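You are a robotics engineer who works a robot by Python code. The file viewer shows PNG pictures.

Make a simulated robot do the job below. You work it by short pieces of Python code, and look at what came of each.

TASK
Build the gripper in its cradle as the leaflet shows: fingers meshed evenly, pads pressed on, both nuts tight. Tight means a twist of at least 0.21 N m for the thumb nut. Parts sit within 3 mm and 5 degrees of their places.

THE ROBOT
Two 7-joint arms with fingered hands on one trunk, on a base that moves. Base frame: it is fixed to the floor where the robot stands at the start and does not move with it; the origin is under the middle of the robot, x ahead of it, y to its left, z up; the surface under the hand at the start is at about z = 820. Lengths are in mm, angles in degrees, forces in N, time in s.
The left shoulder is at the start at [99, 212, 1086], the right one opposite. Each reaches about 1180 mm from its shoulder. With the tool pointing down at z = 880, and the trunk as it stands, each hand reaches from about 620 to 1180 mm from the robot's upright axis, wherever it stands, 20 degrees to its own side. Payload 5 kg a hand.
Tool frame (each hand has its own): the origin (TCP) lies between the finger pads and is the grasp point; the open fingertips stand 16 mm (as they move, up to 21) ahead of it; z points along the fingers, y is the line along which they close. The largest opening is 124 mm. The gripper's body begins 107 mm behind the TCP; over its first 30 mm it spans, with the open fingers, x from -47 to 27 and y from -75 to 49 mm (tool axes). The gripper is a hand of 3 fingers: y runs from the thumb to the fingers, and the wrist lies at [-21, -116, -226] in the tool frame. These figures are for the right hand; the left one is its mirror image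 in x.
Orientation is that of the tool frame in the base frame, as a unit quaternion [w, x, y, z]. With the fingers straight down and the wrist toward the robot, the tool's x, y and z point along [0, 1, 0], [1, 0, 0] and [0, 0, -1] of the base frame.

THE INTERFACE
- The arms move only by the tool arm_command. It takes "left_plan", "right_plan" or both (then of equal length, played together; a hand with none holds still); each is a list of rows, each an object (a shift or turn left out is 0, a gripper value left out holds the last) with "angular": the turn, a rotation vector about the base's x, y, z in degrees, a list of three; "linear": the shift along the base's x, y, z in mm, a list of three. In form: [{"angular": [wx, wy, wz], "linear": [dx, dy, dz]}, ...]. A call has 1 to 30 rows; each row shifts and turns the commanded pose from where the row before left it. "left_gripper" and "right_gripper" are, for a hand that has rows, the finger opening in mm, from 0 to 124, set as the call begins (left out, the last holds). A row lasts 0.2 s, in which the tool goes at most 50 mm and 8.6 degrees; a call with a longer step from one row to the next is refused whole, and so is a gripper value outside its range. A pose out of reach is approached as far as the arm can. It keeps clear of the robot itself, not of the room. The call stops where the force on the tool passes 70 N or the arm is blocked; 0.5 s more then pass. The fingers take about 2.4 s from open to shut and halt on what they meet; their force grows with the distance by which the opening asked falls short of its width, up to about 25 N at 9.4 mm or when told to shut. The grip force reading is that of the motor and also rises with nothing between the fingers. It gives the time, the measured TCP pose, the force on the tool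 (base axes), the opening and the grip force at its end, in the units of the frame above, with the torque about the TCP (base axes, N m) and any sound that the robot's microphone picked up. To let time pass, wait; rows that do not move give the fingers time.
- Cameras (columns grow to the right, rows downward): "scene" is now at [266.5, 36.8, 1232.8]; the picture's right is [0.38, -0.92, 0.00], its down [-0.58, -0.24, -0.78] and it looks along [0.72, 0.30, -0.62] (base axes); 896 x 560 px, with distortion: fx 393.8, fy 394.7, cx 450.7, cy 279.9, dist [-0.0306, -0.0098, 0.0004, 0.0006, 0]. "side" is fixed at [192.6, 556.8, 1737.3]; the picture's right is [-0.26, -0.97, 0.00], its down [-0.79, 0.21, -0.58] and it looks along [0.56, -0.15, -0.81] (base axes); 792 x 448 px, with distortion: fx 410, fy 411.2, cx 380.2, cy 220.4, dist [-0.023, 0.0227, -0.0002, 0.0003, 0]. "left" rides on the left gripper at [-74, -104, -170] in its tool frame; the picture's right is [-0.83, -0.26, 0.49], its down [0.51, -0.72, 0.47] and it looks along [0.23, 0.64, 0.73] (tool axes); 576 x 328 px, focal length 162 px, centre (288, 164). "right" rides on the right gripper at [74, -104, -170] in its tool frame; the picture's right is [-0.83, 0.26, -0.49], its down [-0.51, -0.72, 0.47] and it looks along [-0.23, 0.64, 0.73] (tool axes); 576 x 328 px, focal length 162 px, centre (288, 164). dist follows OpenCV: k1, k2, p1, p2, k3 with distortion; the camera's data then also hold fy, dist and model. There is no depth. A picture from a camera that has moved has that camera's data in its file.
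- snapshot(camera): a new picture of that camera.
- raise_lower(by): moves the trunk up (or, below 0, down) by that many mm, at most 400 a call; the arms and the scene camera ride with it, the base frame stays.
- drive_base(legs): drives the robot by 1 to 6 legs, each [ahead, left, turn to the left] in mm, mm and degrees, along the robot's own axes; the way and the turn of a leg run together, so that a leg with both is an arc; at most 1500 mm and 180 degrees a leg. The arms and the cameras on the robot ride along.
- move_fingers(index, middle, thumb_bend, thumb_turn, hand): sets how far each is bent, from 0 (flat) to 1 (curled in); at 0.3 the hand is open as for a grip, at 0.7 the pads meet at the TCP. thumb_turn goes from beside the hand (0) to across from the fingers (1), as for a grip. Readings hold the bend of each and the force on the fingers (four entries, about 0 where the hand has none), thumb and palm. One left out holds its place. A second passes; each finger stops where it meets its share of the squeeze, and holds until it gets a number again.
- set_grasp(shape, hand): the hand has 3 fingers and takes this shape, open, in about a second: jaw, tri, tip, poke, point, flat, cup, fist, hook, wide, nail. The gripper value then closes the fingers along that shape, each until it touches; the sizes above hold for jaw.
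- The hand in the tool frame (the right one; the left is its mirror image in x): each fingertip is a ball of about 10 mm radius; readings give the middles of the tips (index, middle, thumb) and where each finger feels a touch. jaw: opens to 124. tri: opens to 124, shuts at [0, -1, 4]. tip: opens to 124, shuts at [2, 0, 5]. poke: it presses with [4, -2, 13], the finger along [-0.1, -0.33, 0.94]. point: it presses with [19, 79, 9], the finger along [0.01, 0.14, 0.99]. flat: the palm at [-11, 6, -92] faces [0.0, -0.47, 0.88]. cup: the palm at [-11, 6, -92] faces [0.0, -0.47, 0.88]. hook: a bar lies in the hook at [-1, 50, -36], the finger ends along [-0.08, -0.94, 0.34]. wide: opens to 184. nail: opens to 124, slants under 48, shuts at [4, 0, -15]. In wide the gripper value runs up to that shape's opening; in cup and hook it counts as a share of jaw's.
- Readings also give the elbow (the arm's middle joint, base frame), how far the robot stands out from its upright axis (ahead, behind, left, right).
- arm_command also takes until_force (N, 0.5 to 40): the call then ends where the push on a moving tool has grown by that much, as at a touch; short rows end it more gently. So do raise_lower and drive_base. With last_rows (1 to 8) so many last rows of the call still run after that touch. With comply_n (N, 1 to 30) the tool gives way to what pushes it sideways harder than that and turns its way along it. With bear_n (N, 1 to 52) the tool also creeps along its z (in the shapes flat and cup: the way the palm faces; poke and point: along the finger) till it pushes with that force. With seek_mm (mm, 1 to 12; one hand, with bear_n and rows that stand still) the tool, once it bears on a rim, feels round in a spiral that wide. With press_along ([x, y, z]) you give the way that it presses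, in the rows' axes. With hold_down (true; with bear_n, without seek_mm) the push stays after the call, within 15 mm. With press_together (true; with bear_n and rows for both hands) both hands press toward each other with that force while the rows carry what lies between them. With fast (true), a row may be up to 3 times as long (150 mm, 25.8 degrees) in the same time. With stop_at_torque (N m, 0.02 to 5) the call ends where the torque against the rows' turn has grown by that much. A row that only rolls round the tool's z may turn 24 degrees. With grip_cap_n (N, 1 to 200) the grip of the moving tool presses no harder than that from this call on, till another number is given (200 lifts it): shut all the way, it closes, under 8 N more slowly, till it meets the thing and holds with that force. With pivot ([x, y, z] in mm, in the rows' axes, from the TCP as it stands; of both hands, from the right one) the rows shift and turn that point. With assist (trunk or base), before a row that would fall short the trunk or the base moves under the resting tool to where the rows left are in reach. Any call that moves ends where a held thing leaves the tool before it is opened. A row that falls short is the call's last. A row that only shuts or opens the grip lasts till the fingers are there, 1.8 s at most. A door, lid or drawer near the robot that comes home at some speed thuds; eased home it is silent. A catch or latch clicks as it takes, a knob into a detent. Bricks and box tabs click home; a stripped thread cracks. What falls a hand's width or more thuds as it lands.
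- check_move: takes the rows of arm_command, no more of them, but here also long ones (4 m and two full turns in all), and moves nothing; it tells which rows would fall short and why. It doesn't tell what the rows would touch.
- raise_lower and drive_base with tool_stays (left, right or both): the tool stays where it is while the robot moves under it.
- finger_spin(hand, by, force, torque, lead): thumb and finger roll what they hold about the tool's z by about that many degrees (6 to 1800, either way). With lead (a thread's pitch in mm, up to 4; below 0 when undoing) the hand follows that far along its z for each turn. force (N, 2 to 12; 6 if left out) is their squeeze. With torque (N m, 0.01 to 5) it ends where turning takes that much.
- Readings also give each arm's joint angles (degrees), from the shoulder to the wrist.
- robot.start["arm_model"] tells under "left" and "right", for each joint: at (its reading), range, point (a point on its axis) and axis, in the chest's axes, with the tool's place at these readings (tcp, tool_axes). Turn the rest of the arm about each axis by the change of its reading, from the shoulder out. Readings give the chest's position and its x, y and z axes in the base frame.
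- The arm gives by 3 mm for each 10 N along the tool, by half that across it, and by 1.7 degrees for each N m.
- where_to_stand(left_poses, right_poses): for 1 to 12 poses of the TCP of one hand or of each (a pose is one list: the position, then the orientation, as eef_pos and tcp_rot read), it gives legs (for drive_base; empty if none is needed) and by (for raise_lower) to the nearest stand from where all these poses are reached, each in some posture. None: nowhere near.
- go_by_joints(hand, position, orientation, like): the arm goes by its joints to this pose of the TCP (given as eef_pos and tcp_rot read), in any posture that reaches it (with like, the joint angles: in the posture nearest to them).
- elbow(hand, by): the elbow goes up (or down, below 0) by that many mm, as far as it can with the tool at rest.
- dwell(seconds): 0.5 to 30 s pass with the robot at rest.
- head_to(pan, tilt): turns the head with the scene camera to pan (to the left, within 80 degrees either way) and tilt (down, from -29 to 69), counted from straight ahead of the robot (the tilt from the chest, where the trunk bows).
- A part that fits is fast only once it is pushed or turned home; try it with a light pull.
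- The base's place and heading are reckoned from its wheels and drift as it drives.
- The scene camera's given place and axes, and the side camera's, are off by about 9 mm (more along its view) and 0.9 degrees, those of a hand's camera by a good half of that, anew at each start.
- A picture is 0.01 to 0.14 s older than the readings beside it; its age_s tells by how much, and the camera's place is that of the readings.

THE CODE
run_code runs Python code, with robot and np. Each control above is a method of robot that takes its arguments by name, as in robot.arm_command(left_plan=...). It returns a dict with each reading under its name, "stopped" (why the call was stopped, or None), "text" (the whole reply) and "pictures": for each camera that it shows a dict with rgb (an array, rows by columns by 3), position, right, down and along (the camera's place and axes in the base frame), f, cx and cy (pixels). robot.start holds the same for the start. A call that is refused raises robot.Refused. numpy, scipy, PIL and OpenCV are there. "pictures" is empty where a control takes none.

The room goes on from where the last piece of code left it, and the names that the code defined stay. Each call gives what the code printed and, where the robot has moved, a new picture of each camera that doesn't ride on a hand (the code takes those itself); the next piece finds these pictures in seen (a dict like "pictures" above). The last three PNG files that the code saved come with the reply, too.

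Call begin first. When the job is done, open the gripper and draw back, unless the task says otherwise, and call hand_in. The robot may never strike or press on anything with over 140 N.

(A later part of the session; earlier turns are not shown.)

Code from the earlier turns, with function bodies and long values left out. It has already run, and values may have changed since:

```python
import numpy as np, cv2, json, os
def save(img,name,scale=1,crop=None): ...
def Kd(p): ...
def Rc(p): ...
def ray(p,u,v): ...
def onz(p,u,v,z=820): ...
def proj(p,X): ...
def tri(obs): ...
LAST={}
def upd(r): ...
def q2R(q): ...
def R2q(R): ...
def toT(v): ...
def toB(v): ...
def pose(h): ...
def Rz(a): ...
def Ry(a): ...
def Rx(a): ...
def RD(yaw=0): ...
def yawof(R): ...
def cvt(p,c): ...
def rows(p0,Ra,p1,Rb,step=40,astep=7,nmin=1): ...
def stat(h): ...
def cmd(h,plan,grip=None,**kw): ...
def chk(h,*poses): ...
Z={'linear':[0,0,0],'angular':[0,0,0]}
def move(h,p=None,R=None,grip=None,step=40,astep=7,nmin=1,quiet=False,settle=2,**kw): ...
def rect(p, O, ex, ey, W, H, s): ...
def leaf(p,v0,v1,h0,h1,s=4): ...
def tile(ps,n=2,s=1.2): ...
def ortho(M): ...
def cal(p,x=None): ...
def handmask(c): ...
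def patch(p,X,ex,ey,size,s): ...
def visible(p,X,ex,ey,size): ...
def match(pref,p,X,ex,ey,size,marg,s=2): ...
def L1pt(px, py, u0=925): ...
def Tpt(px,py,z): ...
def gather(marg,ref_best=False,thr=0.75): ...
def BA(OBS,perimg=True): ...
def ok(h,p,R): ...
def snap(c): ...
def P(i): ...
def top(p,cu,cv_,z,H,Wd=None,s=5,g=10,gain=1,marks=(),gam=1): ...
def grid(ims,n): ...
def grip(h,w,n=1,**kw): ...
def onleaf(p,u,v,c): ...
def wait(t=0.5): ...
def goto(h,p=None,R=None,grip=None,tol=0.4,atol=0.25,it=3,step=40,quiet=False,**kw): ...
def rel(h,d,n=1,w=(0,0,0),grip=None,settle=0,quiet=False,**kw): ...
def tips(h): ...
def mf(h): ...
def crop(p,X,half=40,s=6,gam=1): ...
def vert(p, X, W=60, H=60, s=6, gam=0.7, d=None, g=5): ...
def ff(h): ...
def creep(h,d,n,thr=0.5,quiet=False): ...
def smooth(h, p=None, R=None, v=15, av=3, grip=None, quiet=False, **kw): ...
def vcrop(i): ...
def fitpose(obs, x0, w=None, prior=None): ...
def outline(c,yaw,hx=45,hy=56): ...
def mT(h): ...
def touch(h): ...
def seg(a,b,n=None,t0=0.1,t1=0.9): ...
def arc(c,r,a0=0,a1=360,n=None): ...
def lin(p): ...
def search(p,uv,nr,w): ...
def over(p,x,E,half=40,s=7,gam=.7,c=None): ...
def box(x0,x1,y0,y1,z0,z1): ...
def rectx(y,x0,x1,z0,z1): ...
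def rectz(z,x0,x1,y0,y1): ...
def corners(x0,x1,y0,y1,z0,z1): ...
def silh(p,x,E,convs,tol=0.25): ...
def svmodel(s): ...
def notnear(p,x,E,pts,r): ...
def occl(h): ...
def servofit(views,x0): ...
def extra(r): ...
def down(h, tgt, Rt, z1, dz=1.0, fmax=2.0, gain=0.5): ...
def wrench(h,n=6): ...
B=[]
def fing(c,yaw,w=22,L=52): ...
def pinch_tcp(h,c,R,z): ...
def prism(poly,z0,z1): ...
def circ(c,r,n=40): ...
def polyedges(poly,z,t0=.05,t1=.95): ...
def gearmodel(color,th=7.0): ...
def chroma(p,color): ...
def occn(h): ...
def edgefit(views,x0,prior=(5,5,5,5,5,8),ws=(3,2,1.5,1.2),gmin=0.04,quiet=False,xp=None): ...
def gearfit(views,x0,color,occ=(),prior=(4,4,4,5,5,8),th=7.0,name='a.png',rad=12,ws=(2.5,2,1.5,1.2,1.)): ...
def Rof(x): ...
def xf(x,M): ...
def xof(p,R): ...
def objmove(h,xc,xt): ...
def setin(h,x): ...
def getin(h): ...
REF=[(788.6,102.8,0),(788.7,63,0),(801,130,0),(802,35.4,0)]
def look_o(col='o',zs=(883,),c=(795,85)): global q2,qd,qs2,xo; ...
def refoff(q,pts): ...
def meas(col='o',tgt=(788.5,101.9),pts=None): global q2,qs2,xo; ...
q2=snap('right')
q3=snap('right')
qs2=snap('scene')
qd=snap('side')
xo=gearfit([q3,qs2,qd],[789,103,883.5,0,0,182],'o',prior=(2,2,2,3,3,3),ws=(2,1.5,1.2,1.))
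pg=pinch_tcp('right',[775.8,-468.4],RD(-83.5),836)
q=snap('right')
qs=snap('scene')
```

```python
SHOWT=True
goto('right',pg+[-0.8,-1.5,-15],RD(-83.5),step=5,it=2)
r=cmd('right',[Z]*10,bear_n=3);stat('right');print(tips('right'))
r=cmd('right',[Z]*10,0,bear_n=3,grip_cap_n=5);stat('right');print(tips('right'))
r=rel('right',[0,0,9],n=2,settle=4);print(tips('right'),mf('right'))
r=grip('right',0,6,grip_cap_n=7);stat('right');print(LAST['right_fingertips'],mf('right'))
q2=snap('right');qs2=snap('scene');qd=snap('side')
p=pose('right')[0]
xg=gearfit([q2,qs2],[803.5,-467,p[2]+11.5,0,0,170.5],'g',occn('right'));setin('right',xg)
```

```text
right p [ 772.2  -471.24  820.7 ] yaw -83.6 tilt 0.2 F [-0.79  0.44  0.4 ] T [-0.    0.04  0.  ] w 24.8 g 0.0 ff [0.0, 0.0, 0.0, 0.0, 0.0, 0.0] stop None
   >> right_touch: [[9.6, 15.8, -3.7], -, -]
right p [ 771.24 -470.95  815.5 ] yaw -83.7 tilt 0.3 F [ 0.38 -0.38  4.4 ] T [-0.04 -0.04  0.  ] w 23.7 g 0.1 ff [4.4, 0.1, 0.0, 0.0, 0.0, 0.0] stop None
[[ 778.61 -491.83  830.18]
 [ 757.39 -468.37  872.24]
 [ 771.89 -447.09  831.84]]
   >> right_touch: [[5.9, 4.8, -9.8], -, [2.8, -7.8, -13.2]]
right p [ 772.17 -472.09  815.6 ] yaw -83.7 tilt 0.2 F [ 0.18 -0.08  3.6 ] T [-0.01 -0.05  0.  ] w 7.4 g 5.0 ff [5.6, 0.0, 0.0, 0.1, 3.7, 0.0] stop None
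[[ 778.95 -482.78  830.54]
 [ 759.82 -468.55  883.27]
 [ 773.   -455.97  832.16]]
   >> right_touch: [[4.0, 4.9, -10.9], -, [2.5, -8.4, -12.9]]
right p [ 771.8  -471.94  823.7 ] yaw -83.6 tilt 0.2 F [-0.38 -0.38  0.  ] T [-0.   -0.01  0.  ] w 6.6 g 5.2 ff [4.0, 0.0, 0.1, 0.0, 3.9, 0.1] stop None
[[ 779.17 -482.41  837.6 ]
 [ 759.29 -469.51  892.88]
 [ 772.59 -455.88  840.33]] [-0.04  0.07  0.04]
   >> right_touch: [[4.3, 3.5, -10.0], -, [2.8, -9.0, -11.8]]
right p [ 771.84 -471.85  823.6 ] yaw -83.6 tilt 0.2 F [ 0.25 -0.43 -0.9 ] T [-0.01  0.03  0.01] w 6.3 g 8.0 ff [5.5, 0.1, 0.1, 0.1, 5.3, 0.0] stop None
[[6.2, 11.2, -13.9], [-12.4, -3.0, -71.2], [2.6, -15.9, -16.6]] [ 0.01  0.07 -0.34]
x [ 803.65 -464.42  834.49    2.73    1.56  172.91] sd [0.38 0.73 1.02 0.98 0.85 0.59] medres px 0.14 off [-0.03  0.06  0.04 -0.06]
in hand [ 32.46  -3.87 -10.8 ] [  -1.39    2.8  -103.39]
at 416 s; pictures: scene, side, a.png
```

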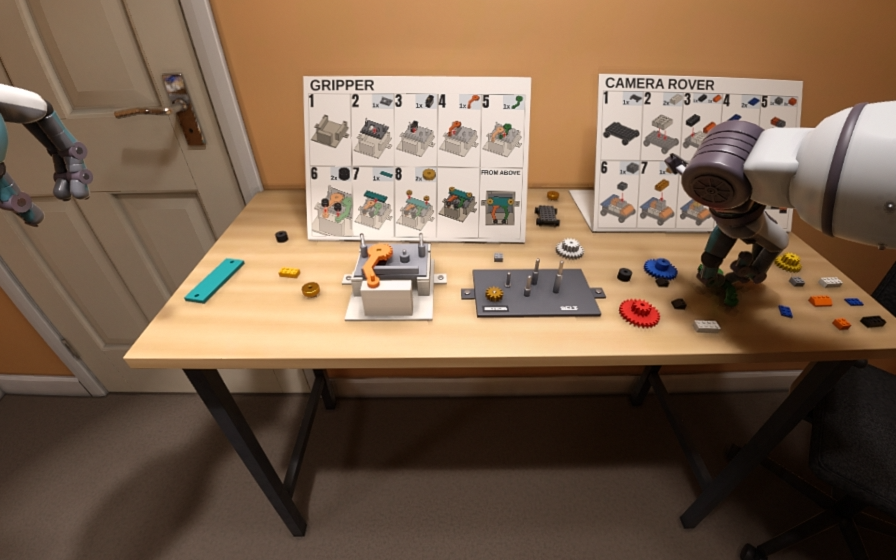

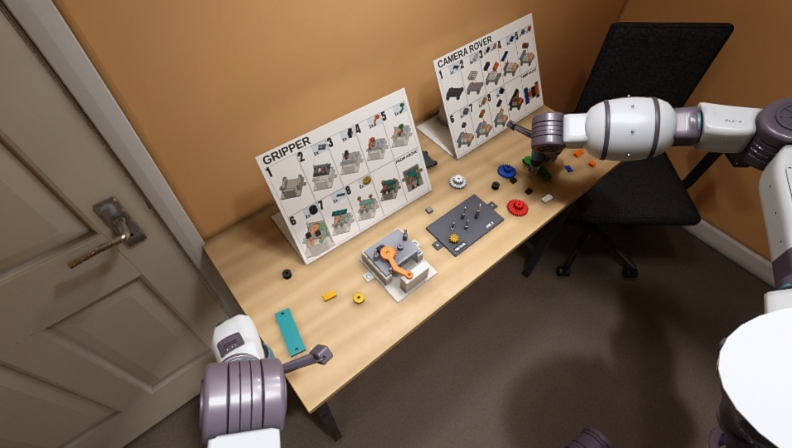

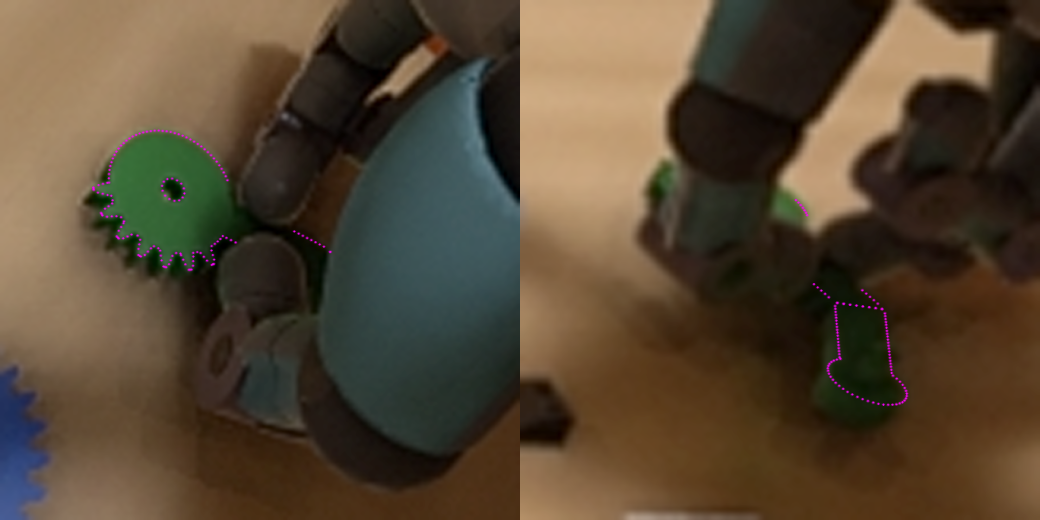

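```python
SHOWT=False
PEG=np.array([789.3,62.3])
smooth('right',pose('right')[0]+[0,0,95],v=15)
x=getin('right');x[3:5]=0
p1,R1=objmove('right',x,[*PEG,932,0,0,178.7])
smooth('right',p1,R1,v=25)
smooth('right',p1-[0,0,24],R1,v=8)
wait(.5)
q2=snap('right');qs2=snap('scene');qd=snap('side')
print(LAST['right_joint angles'],getin('right'),LAST['right_fingertips'],touch('right'))
xg=gearfit([q2,qs2,qd],getin('right'),'g',occn('right'));setin('right',xg)
REF=[(*PEG,0),(801,130,0),(802,35.4,0)]
save(np.hstack([top(q2,795,85,z,90,120,6,marks=REF,gam=.8) for z in (884,xg[2])]),'b.png')
```

```text
right p [ 772.51 -471.8   918.1 ] yaw -83.6 tilt 0.2 F [ 1.11 -0.46  0.1 ] T [-0.01  0.03  0.  ] w 6.3 g 6.4 ff [5.6, 0.1, 0.0, 0.0, 5.2, 0.0] stop None
right p [758.94  53.23 922.2 ] yaw -77.8 tilt 0.2 F [-0.49 -0.66 -0.5 ] T [-0.01 -0.01 -0.01] w 6.3 g 7.3 ff [5.3, 0.1, 0.2, 0.0, 5.3, 0.0] stop None
right p [756.51  52.08 895.  ] yaw -77.8 tilt 0.4 F [ 0.25 -0.43  0.2 ] T [-0.01  0.02  0.02] w 6.3 g 6.8 ff [5.4, 0.1, 0.0, 0.1, 5.3, 0.0] stop None
[148.6, 6.6, -113.9, 87.3, 96.2, -103.6, 150.8] [787.52  62.71 905.94   2.78   1.8  178.75] [[6.2, 11.2, -13.9], [-12.4, -3.0, -71.2], [2.6, -15.9, -16.6]] right_touch: [[4.5, 4.1, -9.7], -, [2.7, -8.1, -10.6]]
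x [787.56  63.74 906.62   3.4    1.86 179.79] sd [0.3  0.4  0.51 0.72 0.37 0.36] medres px 0.16 off [-0.01  0.19  0.1  -0.04 -0.05 -0.21]
in hand [ 32.72  -4.87 -11.47] [  -1.31    3.42 -102.33]
at 427 s; pictures: scene, side, a.png, b.png
```

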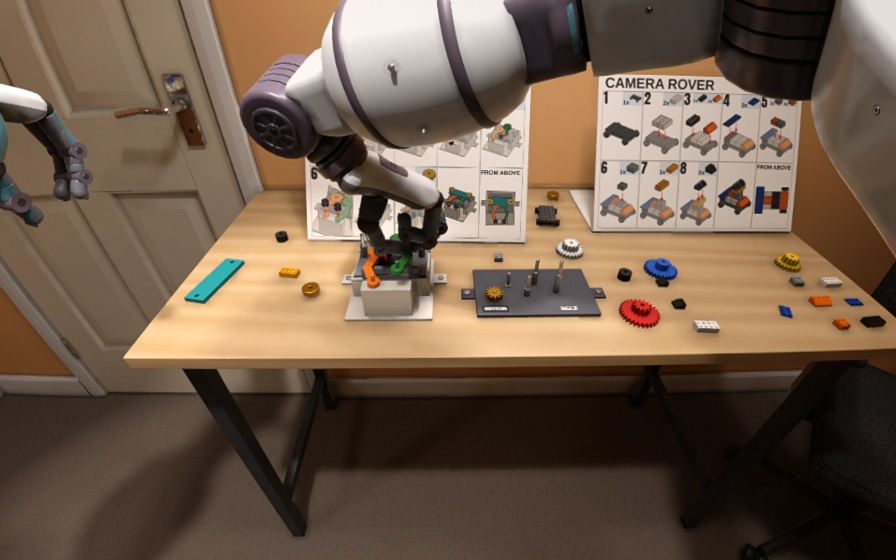

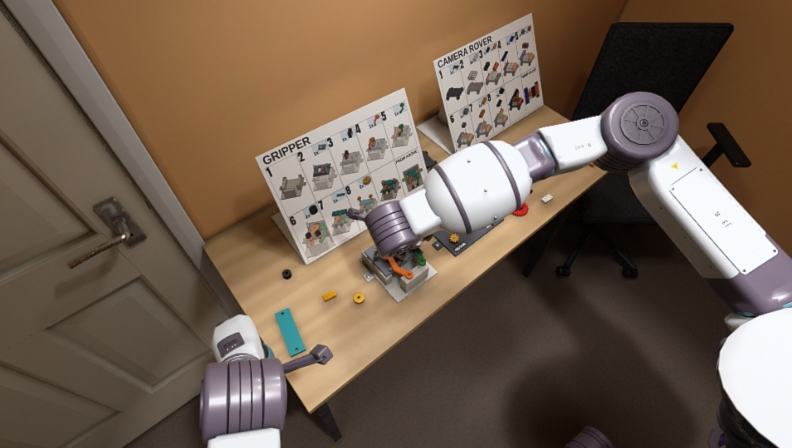

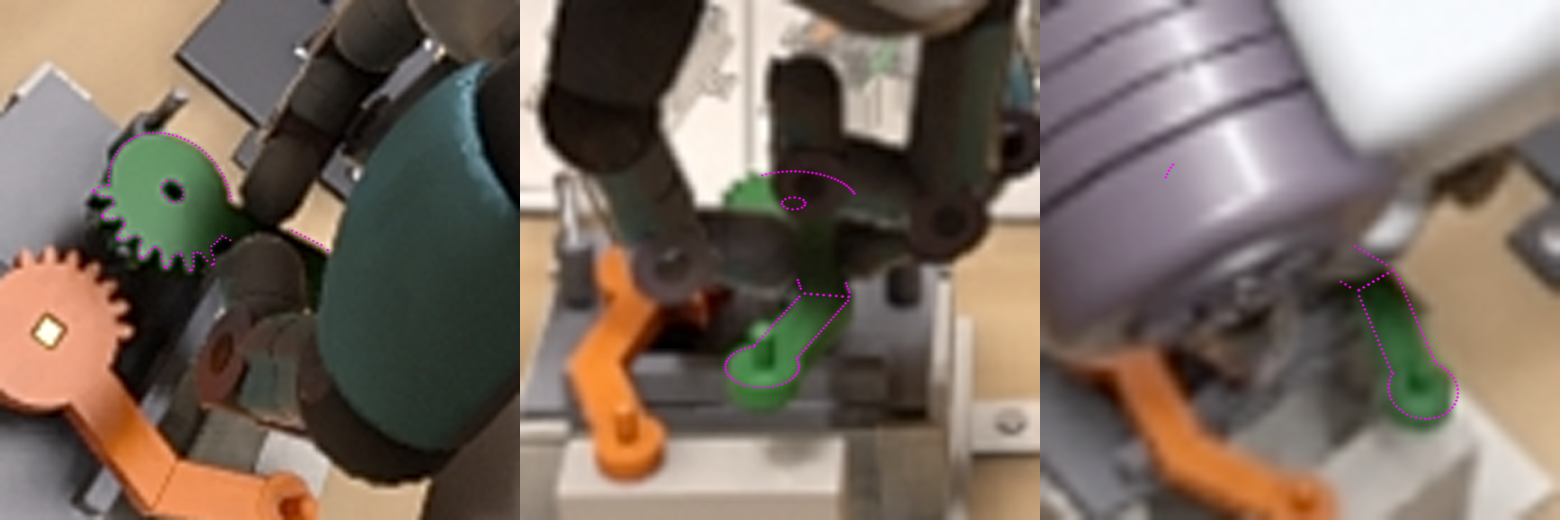

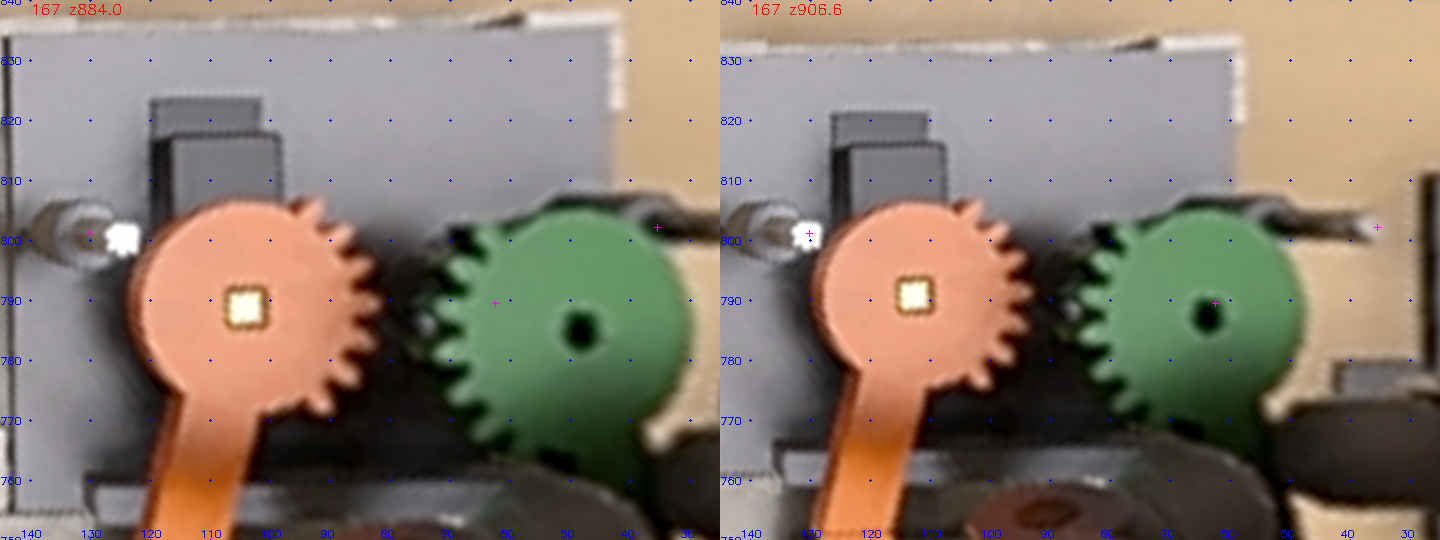

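```python
import io,contextlib
def quietly(f,*a,**k):
    with contextlib.redirect_stdout(io.StringIO()): return f(*a,**k)
def measg(pr=(2,2,.8,2,2,3)):
    global q2,qs2,xg,xo2
    q2=snap('right');qs2=snap('scene');occ=occn('right')
    xg=quietly(gearfit,[q2,qs2],getin('right'),'g',occ,prior=pr,ws=(2.5,2,1.5,1.2,1.));quietly(setin,'right',xg)
    xo2=quietly(gearfit,[q2],[789.3,103,884.5,0,0,182],'o',occ+list(xf(xg,[[0,0,-3],[0,-10,-3]])),prior=(3,3,.05,.05,.05,2),ws=(2.5,2,1.5,1.2,1.),name='x.png')
    e=xg[:2]-(xo2[:2]+[0.2,-40.2]);ey=(xg[5]%360)-(360.8-xo2[5])
    print('ERR',e,'eyaw %.1f'%ey,'xg',xg,'xo',xo2[[0,1,5]],'F',mf('right'));return e,ey
def showg():
    save(np.hstack([top(q2,785,80,z,90,110,6.5,marks=[tuple(xo2[:2]+[0.2,-40.2])],gam=.7) for z in (884.5,xg[2])]),'b.png')
p1,R1=objmove('right',xg,[789,63.3,896,1,0.5,178.7])
goto('right',p1,R1,step=4,it=1)
for i in range(4):
    e,ey=measg()
    if np.hypot(*e)<0.6 and abs(ey)<1: break
    rel('right',[-e[0]*.8,-e[1]*.8+np.radians(-ey*.6)*-32,0],n=2,w=[0,0,-ey*.6],settle=4,quiet=True)
showg()
```

```text
right p [759.18  52.26 884.7 ] yaw -78.9 tilt 2.7 F [-0.04 -0.09 -0.8 ] T [-0.03  0.01 -0.05] w 6.3 g 7.1 ff [5.4, 0.1, 0.0, 0.0, 5.4, 0.1] stop None
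ERR [0.78 0.4 ] eyaw -0.5 xg [790.6   62.02 896.9    0.92  -0.   178.15] xo [789.63 101.82 182.18] F [ 0.13  0.07 -0.45]
ERR [ 0.02 -0.99] eyaw -0.1 xg [788.3   62.38 896.01   0.86   0.14 178.75] xo [788.07 103.57 181.94] F [-0.17  0.08 -0.08]
ERR [-0.3 -1.4] eyaw 0.3 xg [789.03  62.86 896.01   0.34   0.4  179.31] xo [789.13 104.46 181.82] F [-0.04  0.03 -0.44]
ERR [1.2  0.05] eyaw 0.6 xg [789.22  64.13 896.46   0.65   0.25 179.28] xo [787.82 104.28 182.07] F [-0.06 -0.36 -0.2 ]
at 433 s; pictures: scene, side, a.png, x.png, b.png
```

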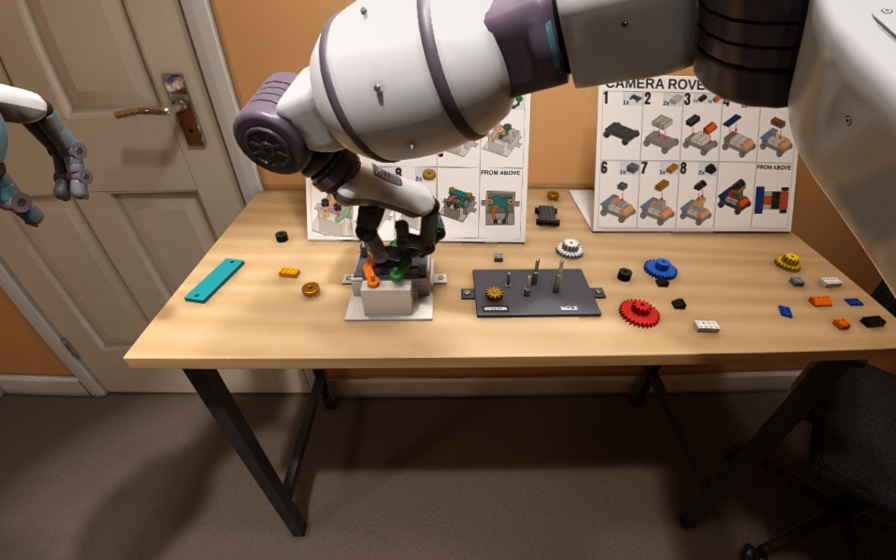

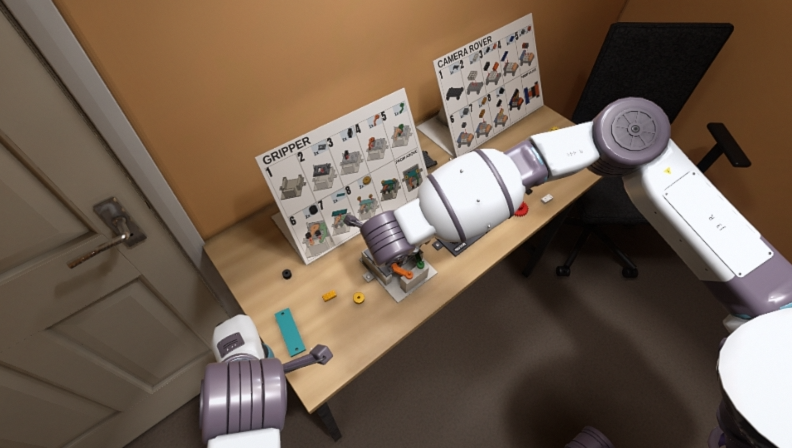

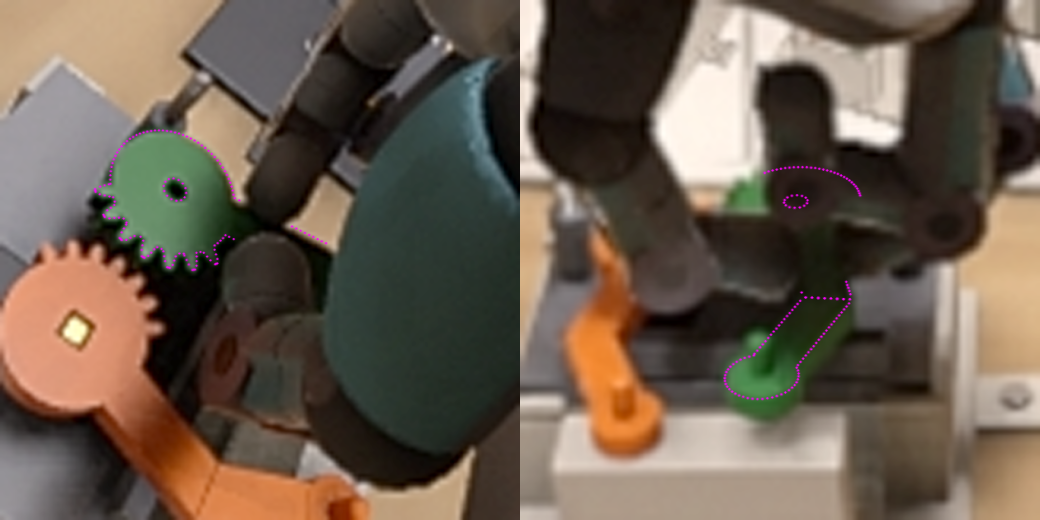

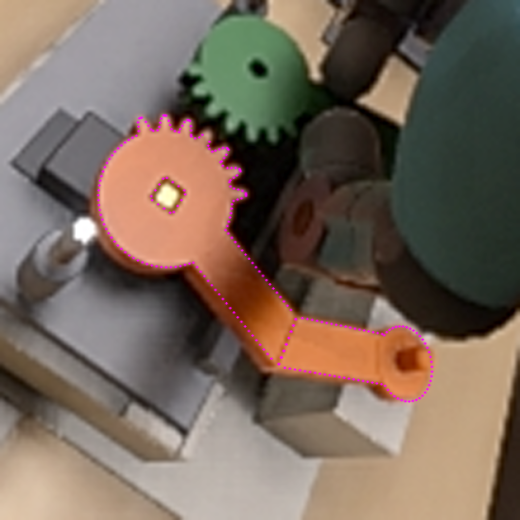

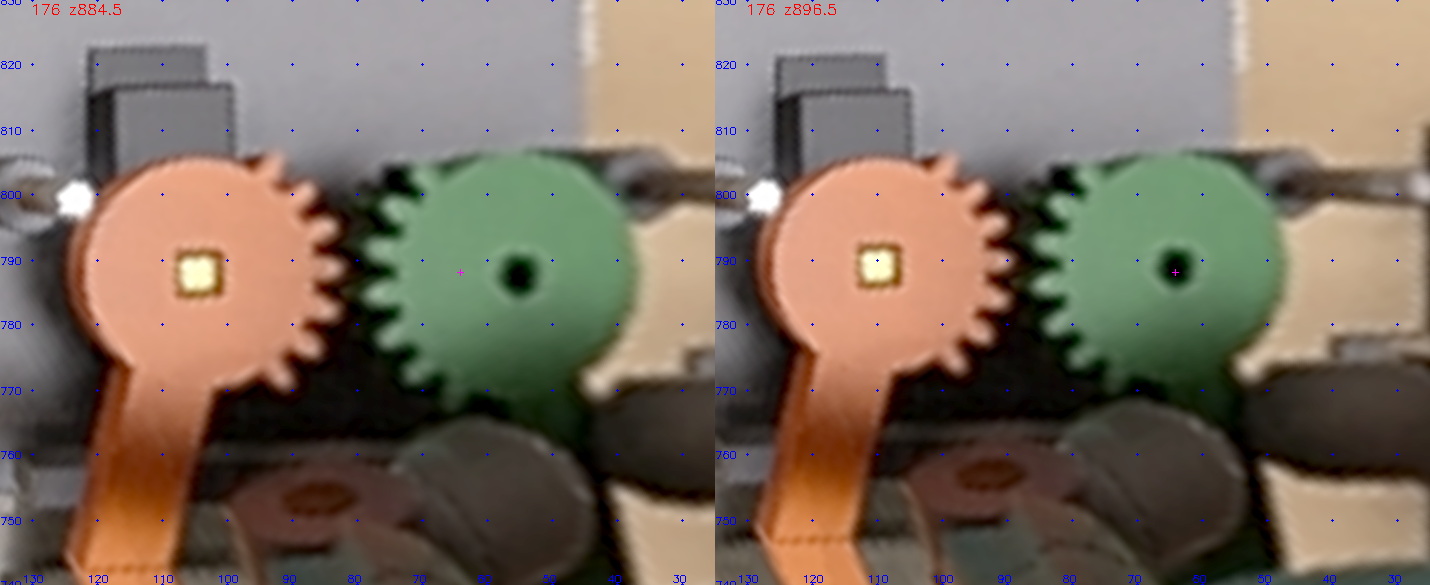

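```python
e,ey=measg()
for i in range(7):
    dz=-1.5 if np.hypot(*e)<1.0 or xg[2]>894 else 0
    rel('right',[-e[0]*.6,-e[1]*.6,dz],n=1,settle=4,quiet=True)
    e,ey=measg();print('   tcp',pose('right')[0],touch('right'))
    if mf('right')[2]>0.8 or xg[2]<889: break
showg()
```

```text
ERR [-0.1   0.87] eyaw -0.1 xg [789.17  64.59 896.72   0.47  -0.2  178.83] xo [789.08 103.93 181.82] F [ 0.06 -0.01 -0.06]
ERR [-1.01  0.33] eyaw -0.2 xg [788.18  63.15 895.16   0.86   0.04 178.63] xo [788.98 103.02 181.98] F [ 0.2  -0.19 -0.02]
   tcp [758.01  52.32 882.5 ] right_touch: [[3.9, 3.9, -9.7], -, [2.2, -7.0, -11.3]]
ERR [0.08 0.3 ] eyaw -0.5 xg [787.63  62.6  893.34   0.8    0.52 178.4 ] xo [787.35 102.5  181.95] F [ 0.13 -0.15 -0.13]
   tcp [758.47  51.59 879.8 ] right_touch: [[3.7, 4.4, -9.9], -, [3.0, -8.2, -10.4]]
ERR [0.21 0.38] eyaw 0.5 xg [788.71  64.17 892.76   0.91  -0.39 179.28] xo [788.31 103.99 182.02] F [-0.15 -0.09 -0.06]
   tcp [758.77  52.32 880.1 ] right_touch: [[3.6, 3.6, -10.4], -, [2.5, -7.8, -11.5]]
ERR [-0.11 -0.52] eyaw 0.3 xg [789.04  62.53 891.33   0.77  -0.52 179.22] xo [788.95 103.24 181.85] F [0.15 0.1  0.03]
   tcp [758.4   50.64 878.3 ] right_touch: [[4.4, 4.0, -10.2], -, [2.1, -8.4, -11.3]]
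ERR [-0.02  0.44] eyaw 0.0 xg [788.04  63.49 888.78   1.41  -0.63 178.85] xo [787.85 103.25 181.98] F [ 0.1   0.5  -0.07]
   tcp [756.87  51.92 876.4 ] right_touch: [[4.0, 4.3, -9.7], -, [3.5, -8.2, -10.9]]
at 439 s; pictures: scene, side, a.png, x.png, b.png
```

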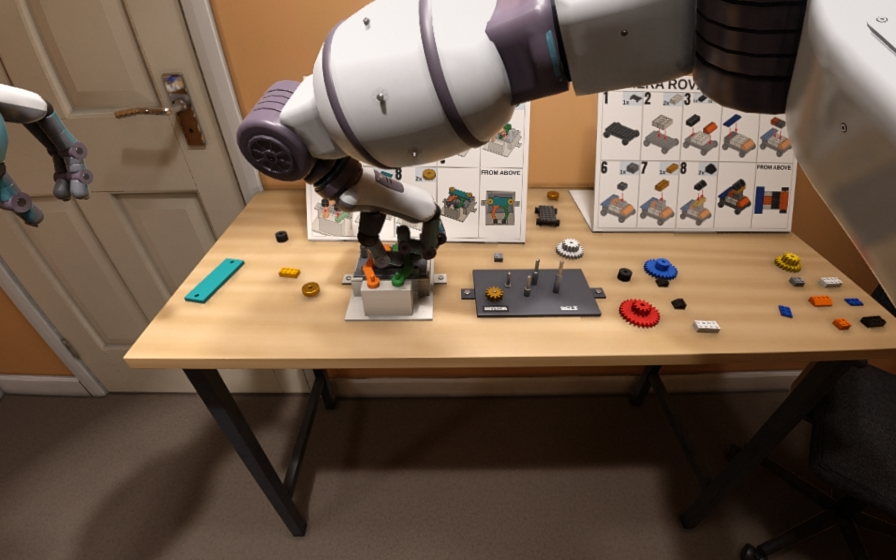

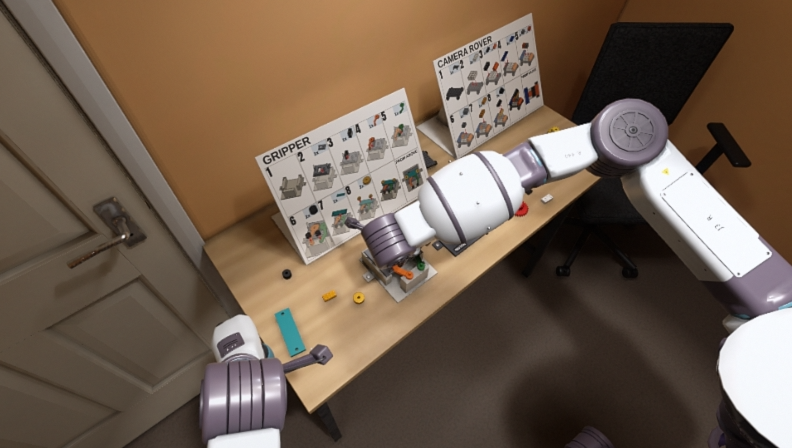

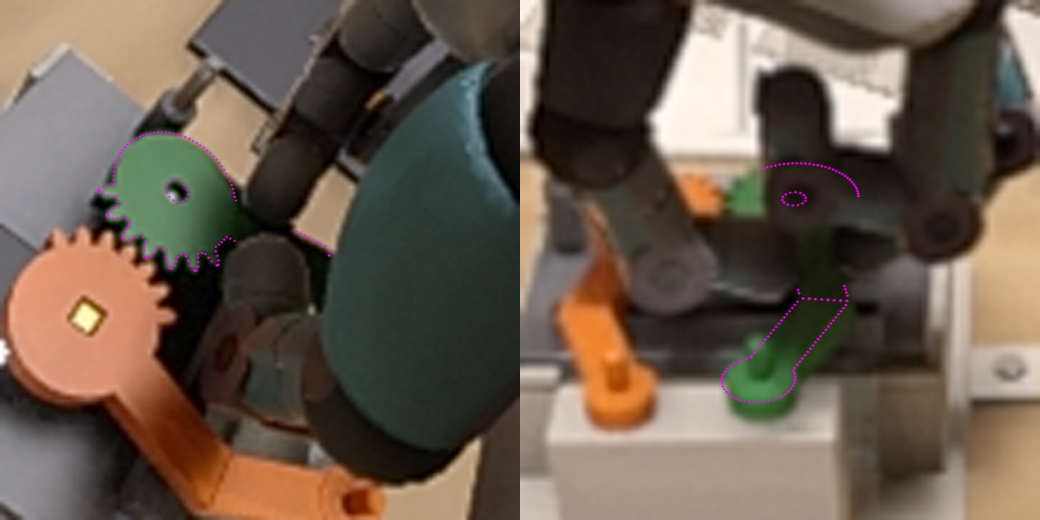

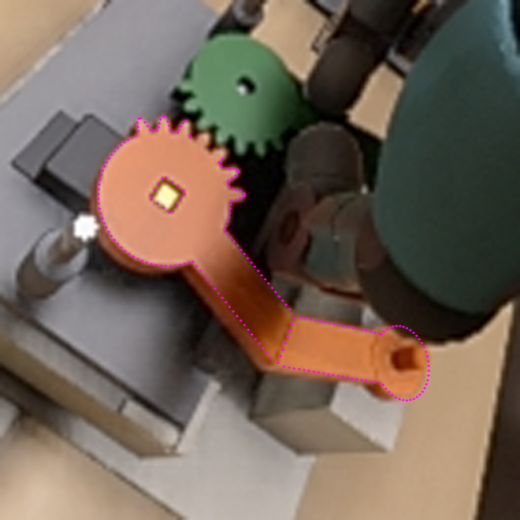

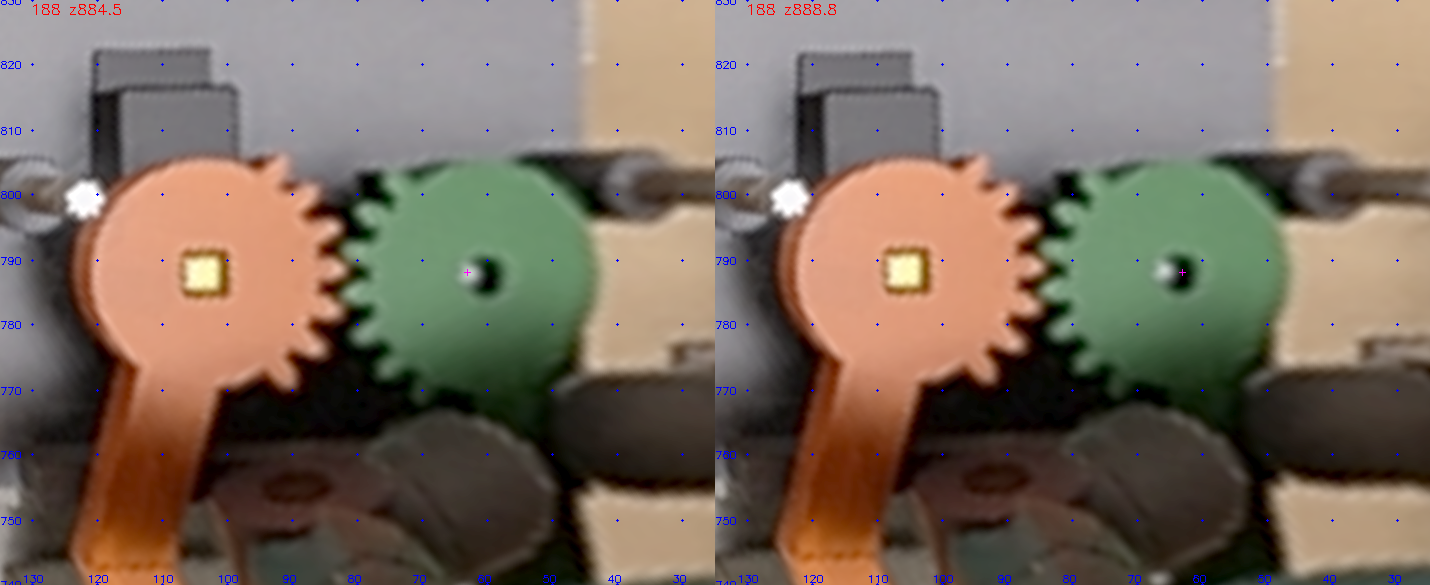

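```python
for i in range(6):
    rel('right',[0,0,-1.1],n=1,settle=4,quiet=True)
    e,ey=measg();print('   tcp',pose('right')[0],touch('right'))
    if mf('right')[2]>1.2: break
showg()
```

```text
ERR [0.22 0.49] eyaw -1.0 xg [788.14  63.47 888.05   0.85  -0.91 177.93] xo [787.72 103.18 181.83] F [-0.35 -0.4  -0.3 ]
   tcp [757.11  53.02 875.4 ] right_touch: [[3.6, 4.1, -10.0], -, [1.5, -7.7, -11.2]]
ERR [-0.12 -0.65] eyaw 0.8 xg [788.16  63.66 885.77   0.06  -4.15 179.66] xo [788.09 104.51 181.98] F [ 0.06  0.54 -0.26]
   tcp [757.07  51.62 873.7 ] right_touch: [[3.5, 4.0, -9.5], -, [2.5, -8.2, -11.0]]
ERR [-0.02 -0.4 ] eyaw 0.9 xg [788.3   63.9  885.99   0.06  -4.49 179.77] xo [788.12 104.5  181.97] F [-0.16  0.28  0.09]
   tcp [757.07  51.62 873.7 ] right_touch: [[3.8, 3.8, -10.0], -, [2.9, -8.2, -11.2]]
ERR [-0.29 -0.85] eyaw 0.1 xg [787.77  62.54 884.22  -0.86  -3.4  179.  ] xo [787.85 103.59 181.9 ] F [ 0.27  0.02 -0.06]
   tcp [757.66  52.25 871.8 ] right_touch: [[4.0, 4.0, -9.8], -, [3.1, -7.8, -11.0]]
ERR [-0.51 -0.85] eyaw -0.5 xg [787.57  62.55 883.5   -1.73  -2.83 178.42] xo [787.88 103.6  181.85] F [0.03 0.05 2.23]
   tcp [757.54  52.73 871.3 ] right_touch: [[3.5, 3.2, -10.3], -, [2.0, -8.0, -11.5]]
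at 444 s; pictures: scene, side, a.png, x.png, b.png
```

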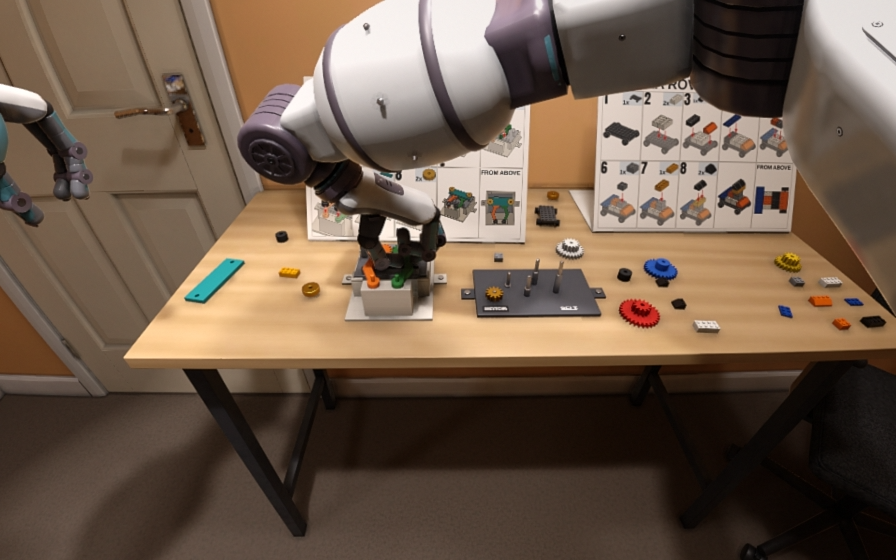

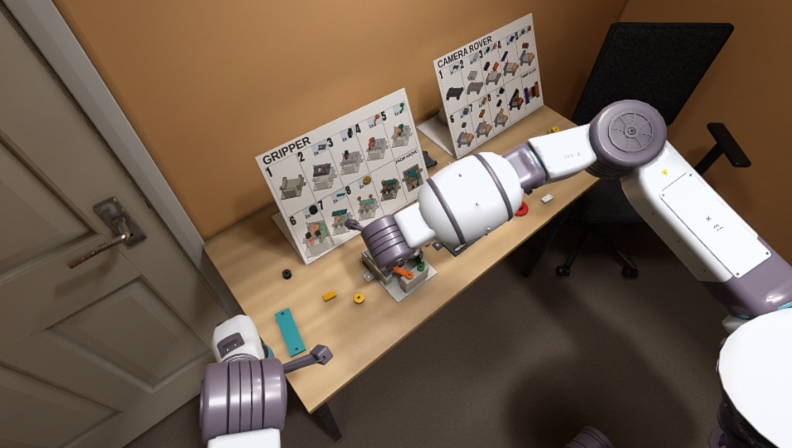

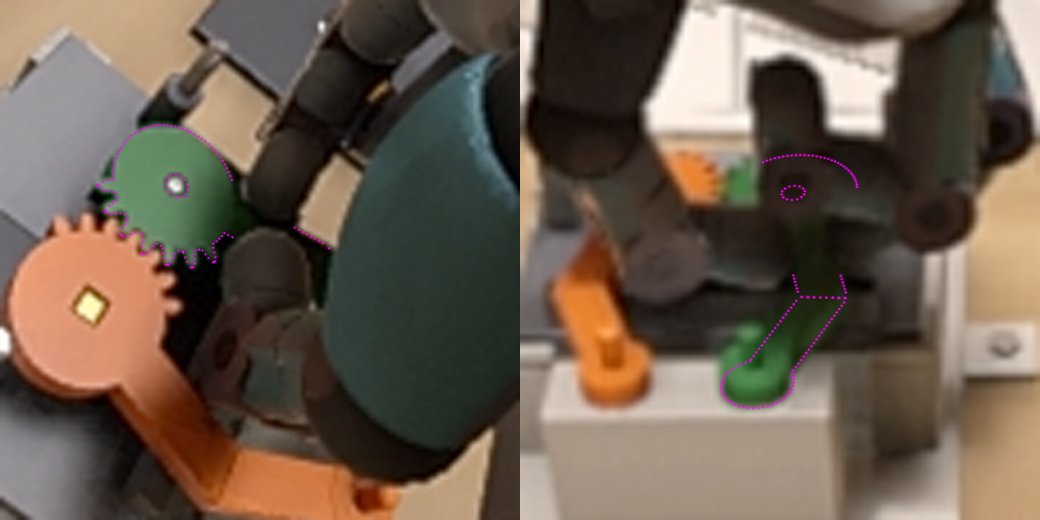

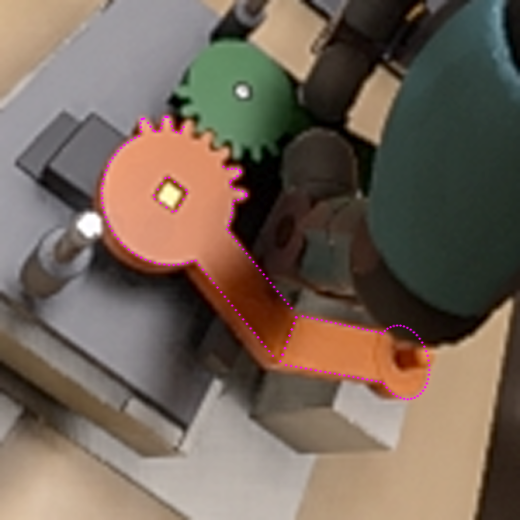

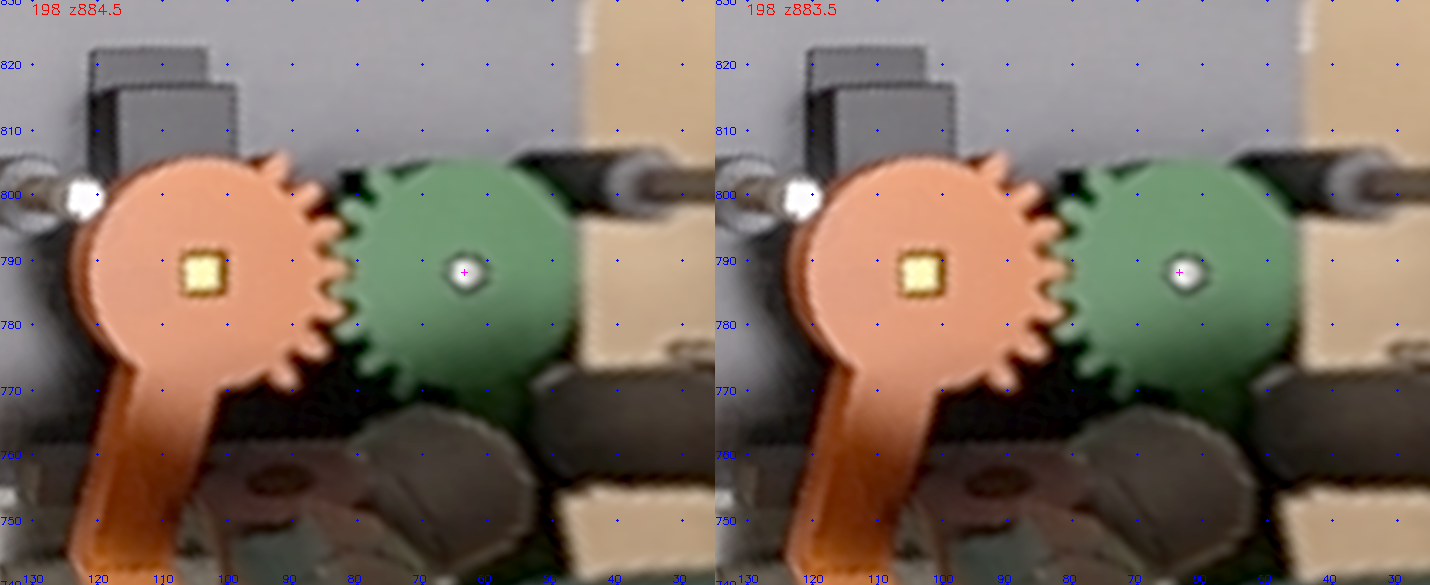

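```python
SHOWT=True
rel('right',[0,0,0.6],settle=1,quiet=True)
grip('right',13,3);stat('right')
grip('right',19,3);stat('right')
SHOWT=False
smooth('right',pose('right')[0]+[0,0,50],v=6)
smooth('right',[790,-20,925],RD(-25),v=15,av=5);wait(.5)
q3=snap('right');qs2=snap('scene');qd=snap('side')
xo=gearfit([q3,qs2,qd],[789,103,884,0,0,182],'o',prior=(2,2,2,3,3,3),ws=(2,1.5,1.2,1.))
xg=gearfit([q3,qs2,qd],[789,63,884,0,0,179],'g',prior=(2,2,2,3,3,3),ws=(2,1.5,1.2,1.),name='c.png')
save(top(q3,770,83,884,160,150,7,gam=.8),'b.png')
```

```text
>> right_touch: [[3.6, 4.3, -10.0], -, [1.6, -8.3, -11.3]]
right p [757.51  51.88 870.5 ] yaw -78.9 tilt 2.7 F [-0.52  0.32  0.2 ] T [ 0.04 -0.02 -0.01] w 13.6 g 0.1 ff [0.1, 0.1, 0.0, 0.0, 0.1, 0.1] stop None
right p [757.51  51.88 870.5 ] yaw -78.9 tilt 2.7 F [ 0.05 -0.13  0.  ] T [-0.05  0.01  0.02] w 17.7 g 0.0 ff [0.0, 0.0, 0.0, 0.0, 0.0, 0.1] stop None
right p [759.23  51.59 921.1 ] yaw -78.9 tilt 2.7 F [0.92 0.38 0.4 ] T [-0.02 -0.    0.03] w 17.7 g 0.1 ff [0.0, 0.0, 0.1, 0.0, 0.0, 0.1] stop None
right p [790.19 -20.   927.1 ] yaw -25.2 tilt 0.4 F [ 0.02 -0.22 -0.4 ] T [ 0.02 -0.02  0.  ] w 17.7 g 0.1 ff [0.0, 0.0, 0.0, 0.0, 0.0, 0.1] stop None
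x [788.6  102.9  884.34   0.2    0.19 182.18] sd [0.22 0.22 0.38 1.   0.3  0.11] medres px 0.19 off [ 0.08  0.24 -0.06 -0.21 -0.19  0.05]
x [788.82  62.26 883.92  -1.46   0.35 178.87] sd [0.25 0.25 0.42 1.07 0.28 0.15] medres px 0.16 off [ 0.13  0.15 -0.1  -0.16 -0.12  0.16]
at 455 s; pictures: scene, side, a.png, c.png, b.png
```

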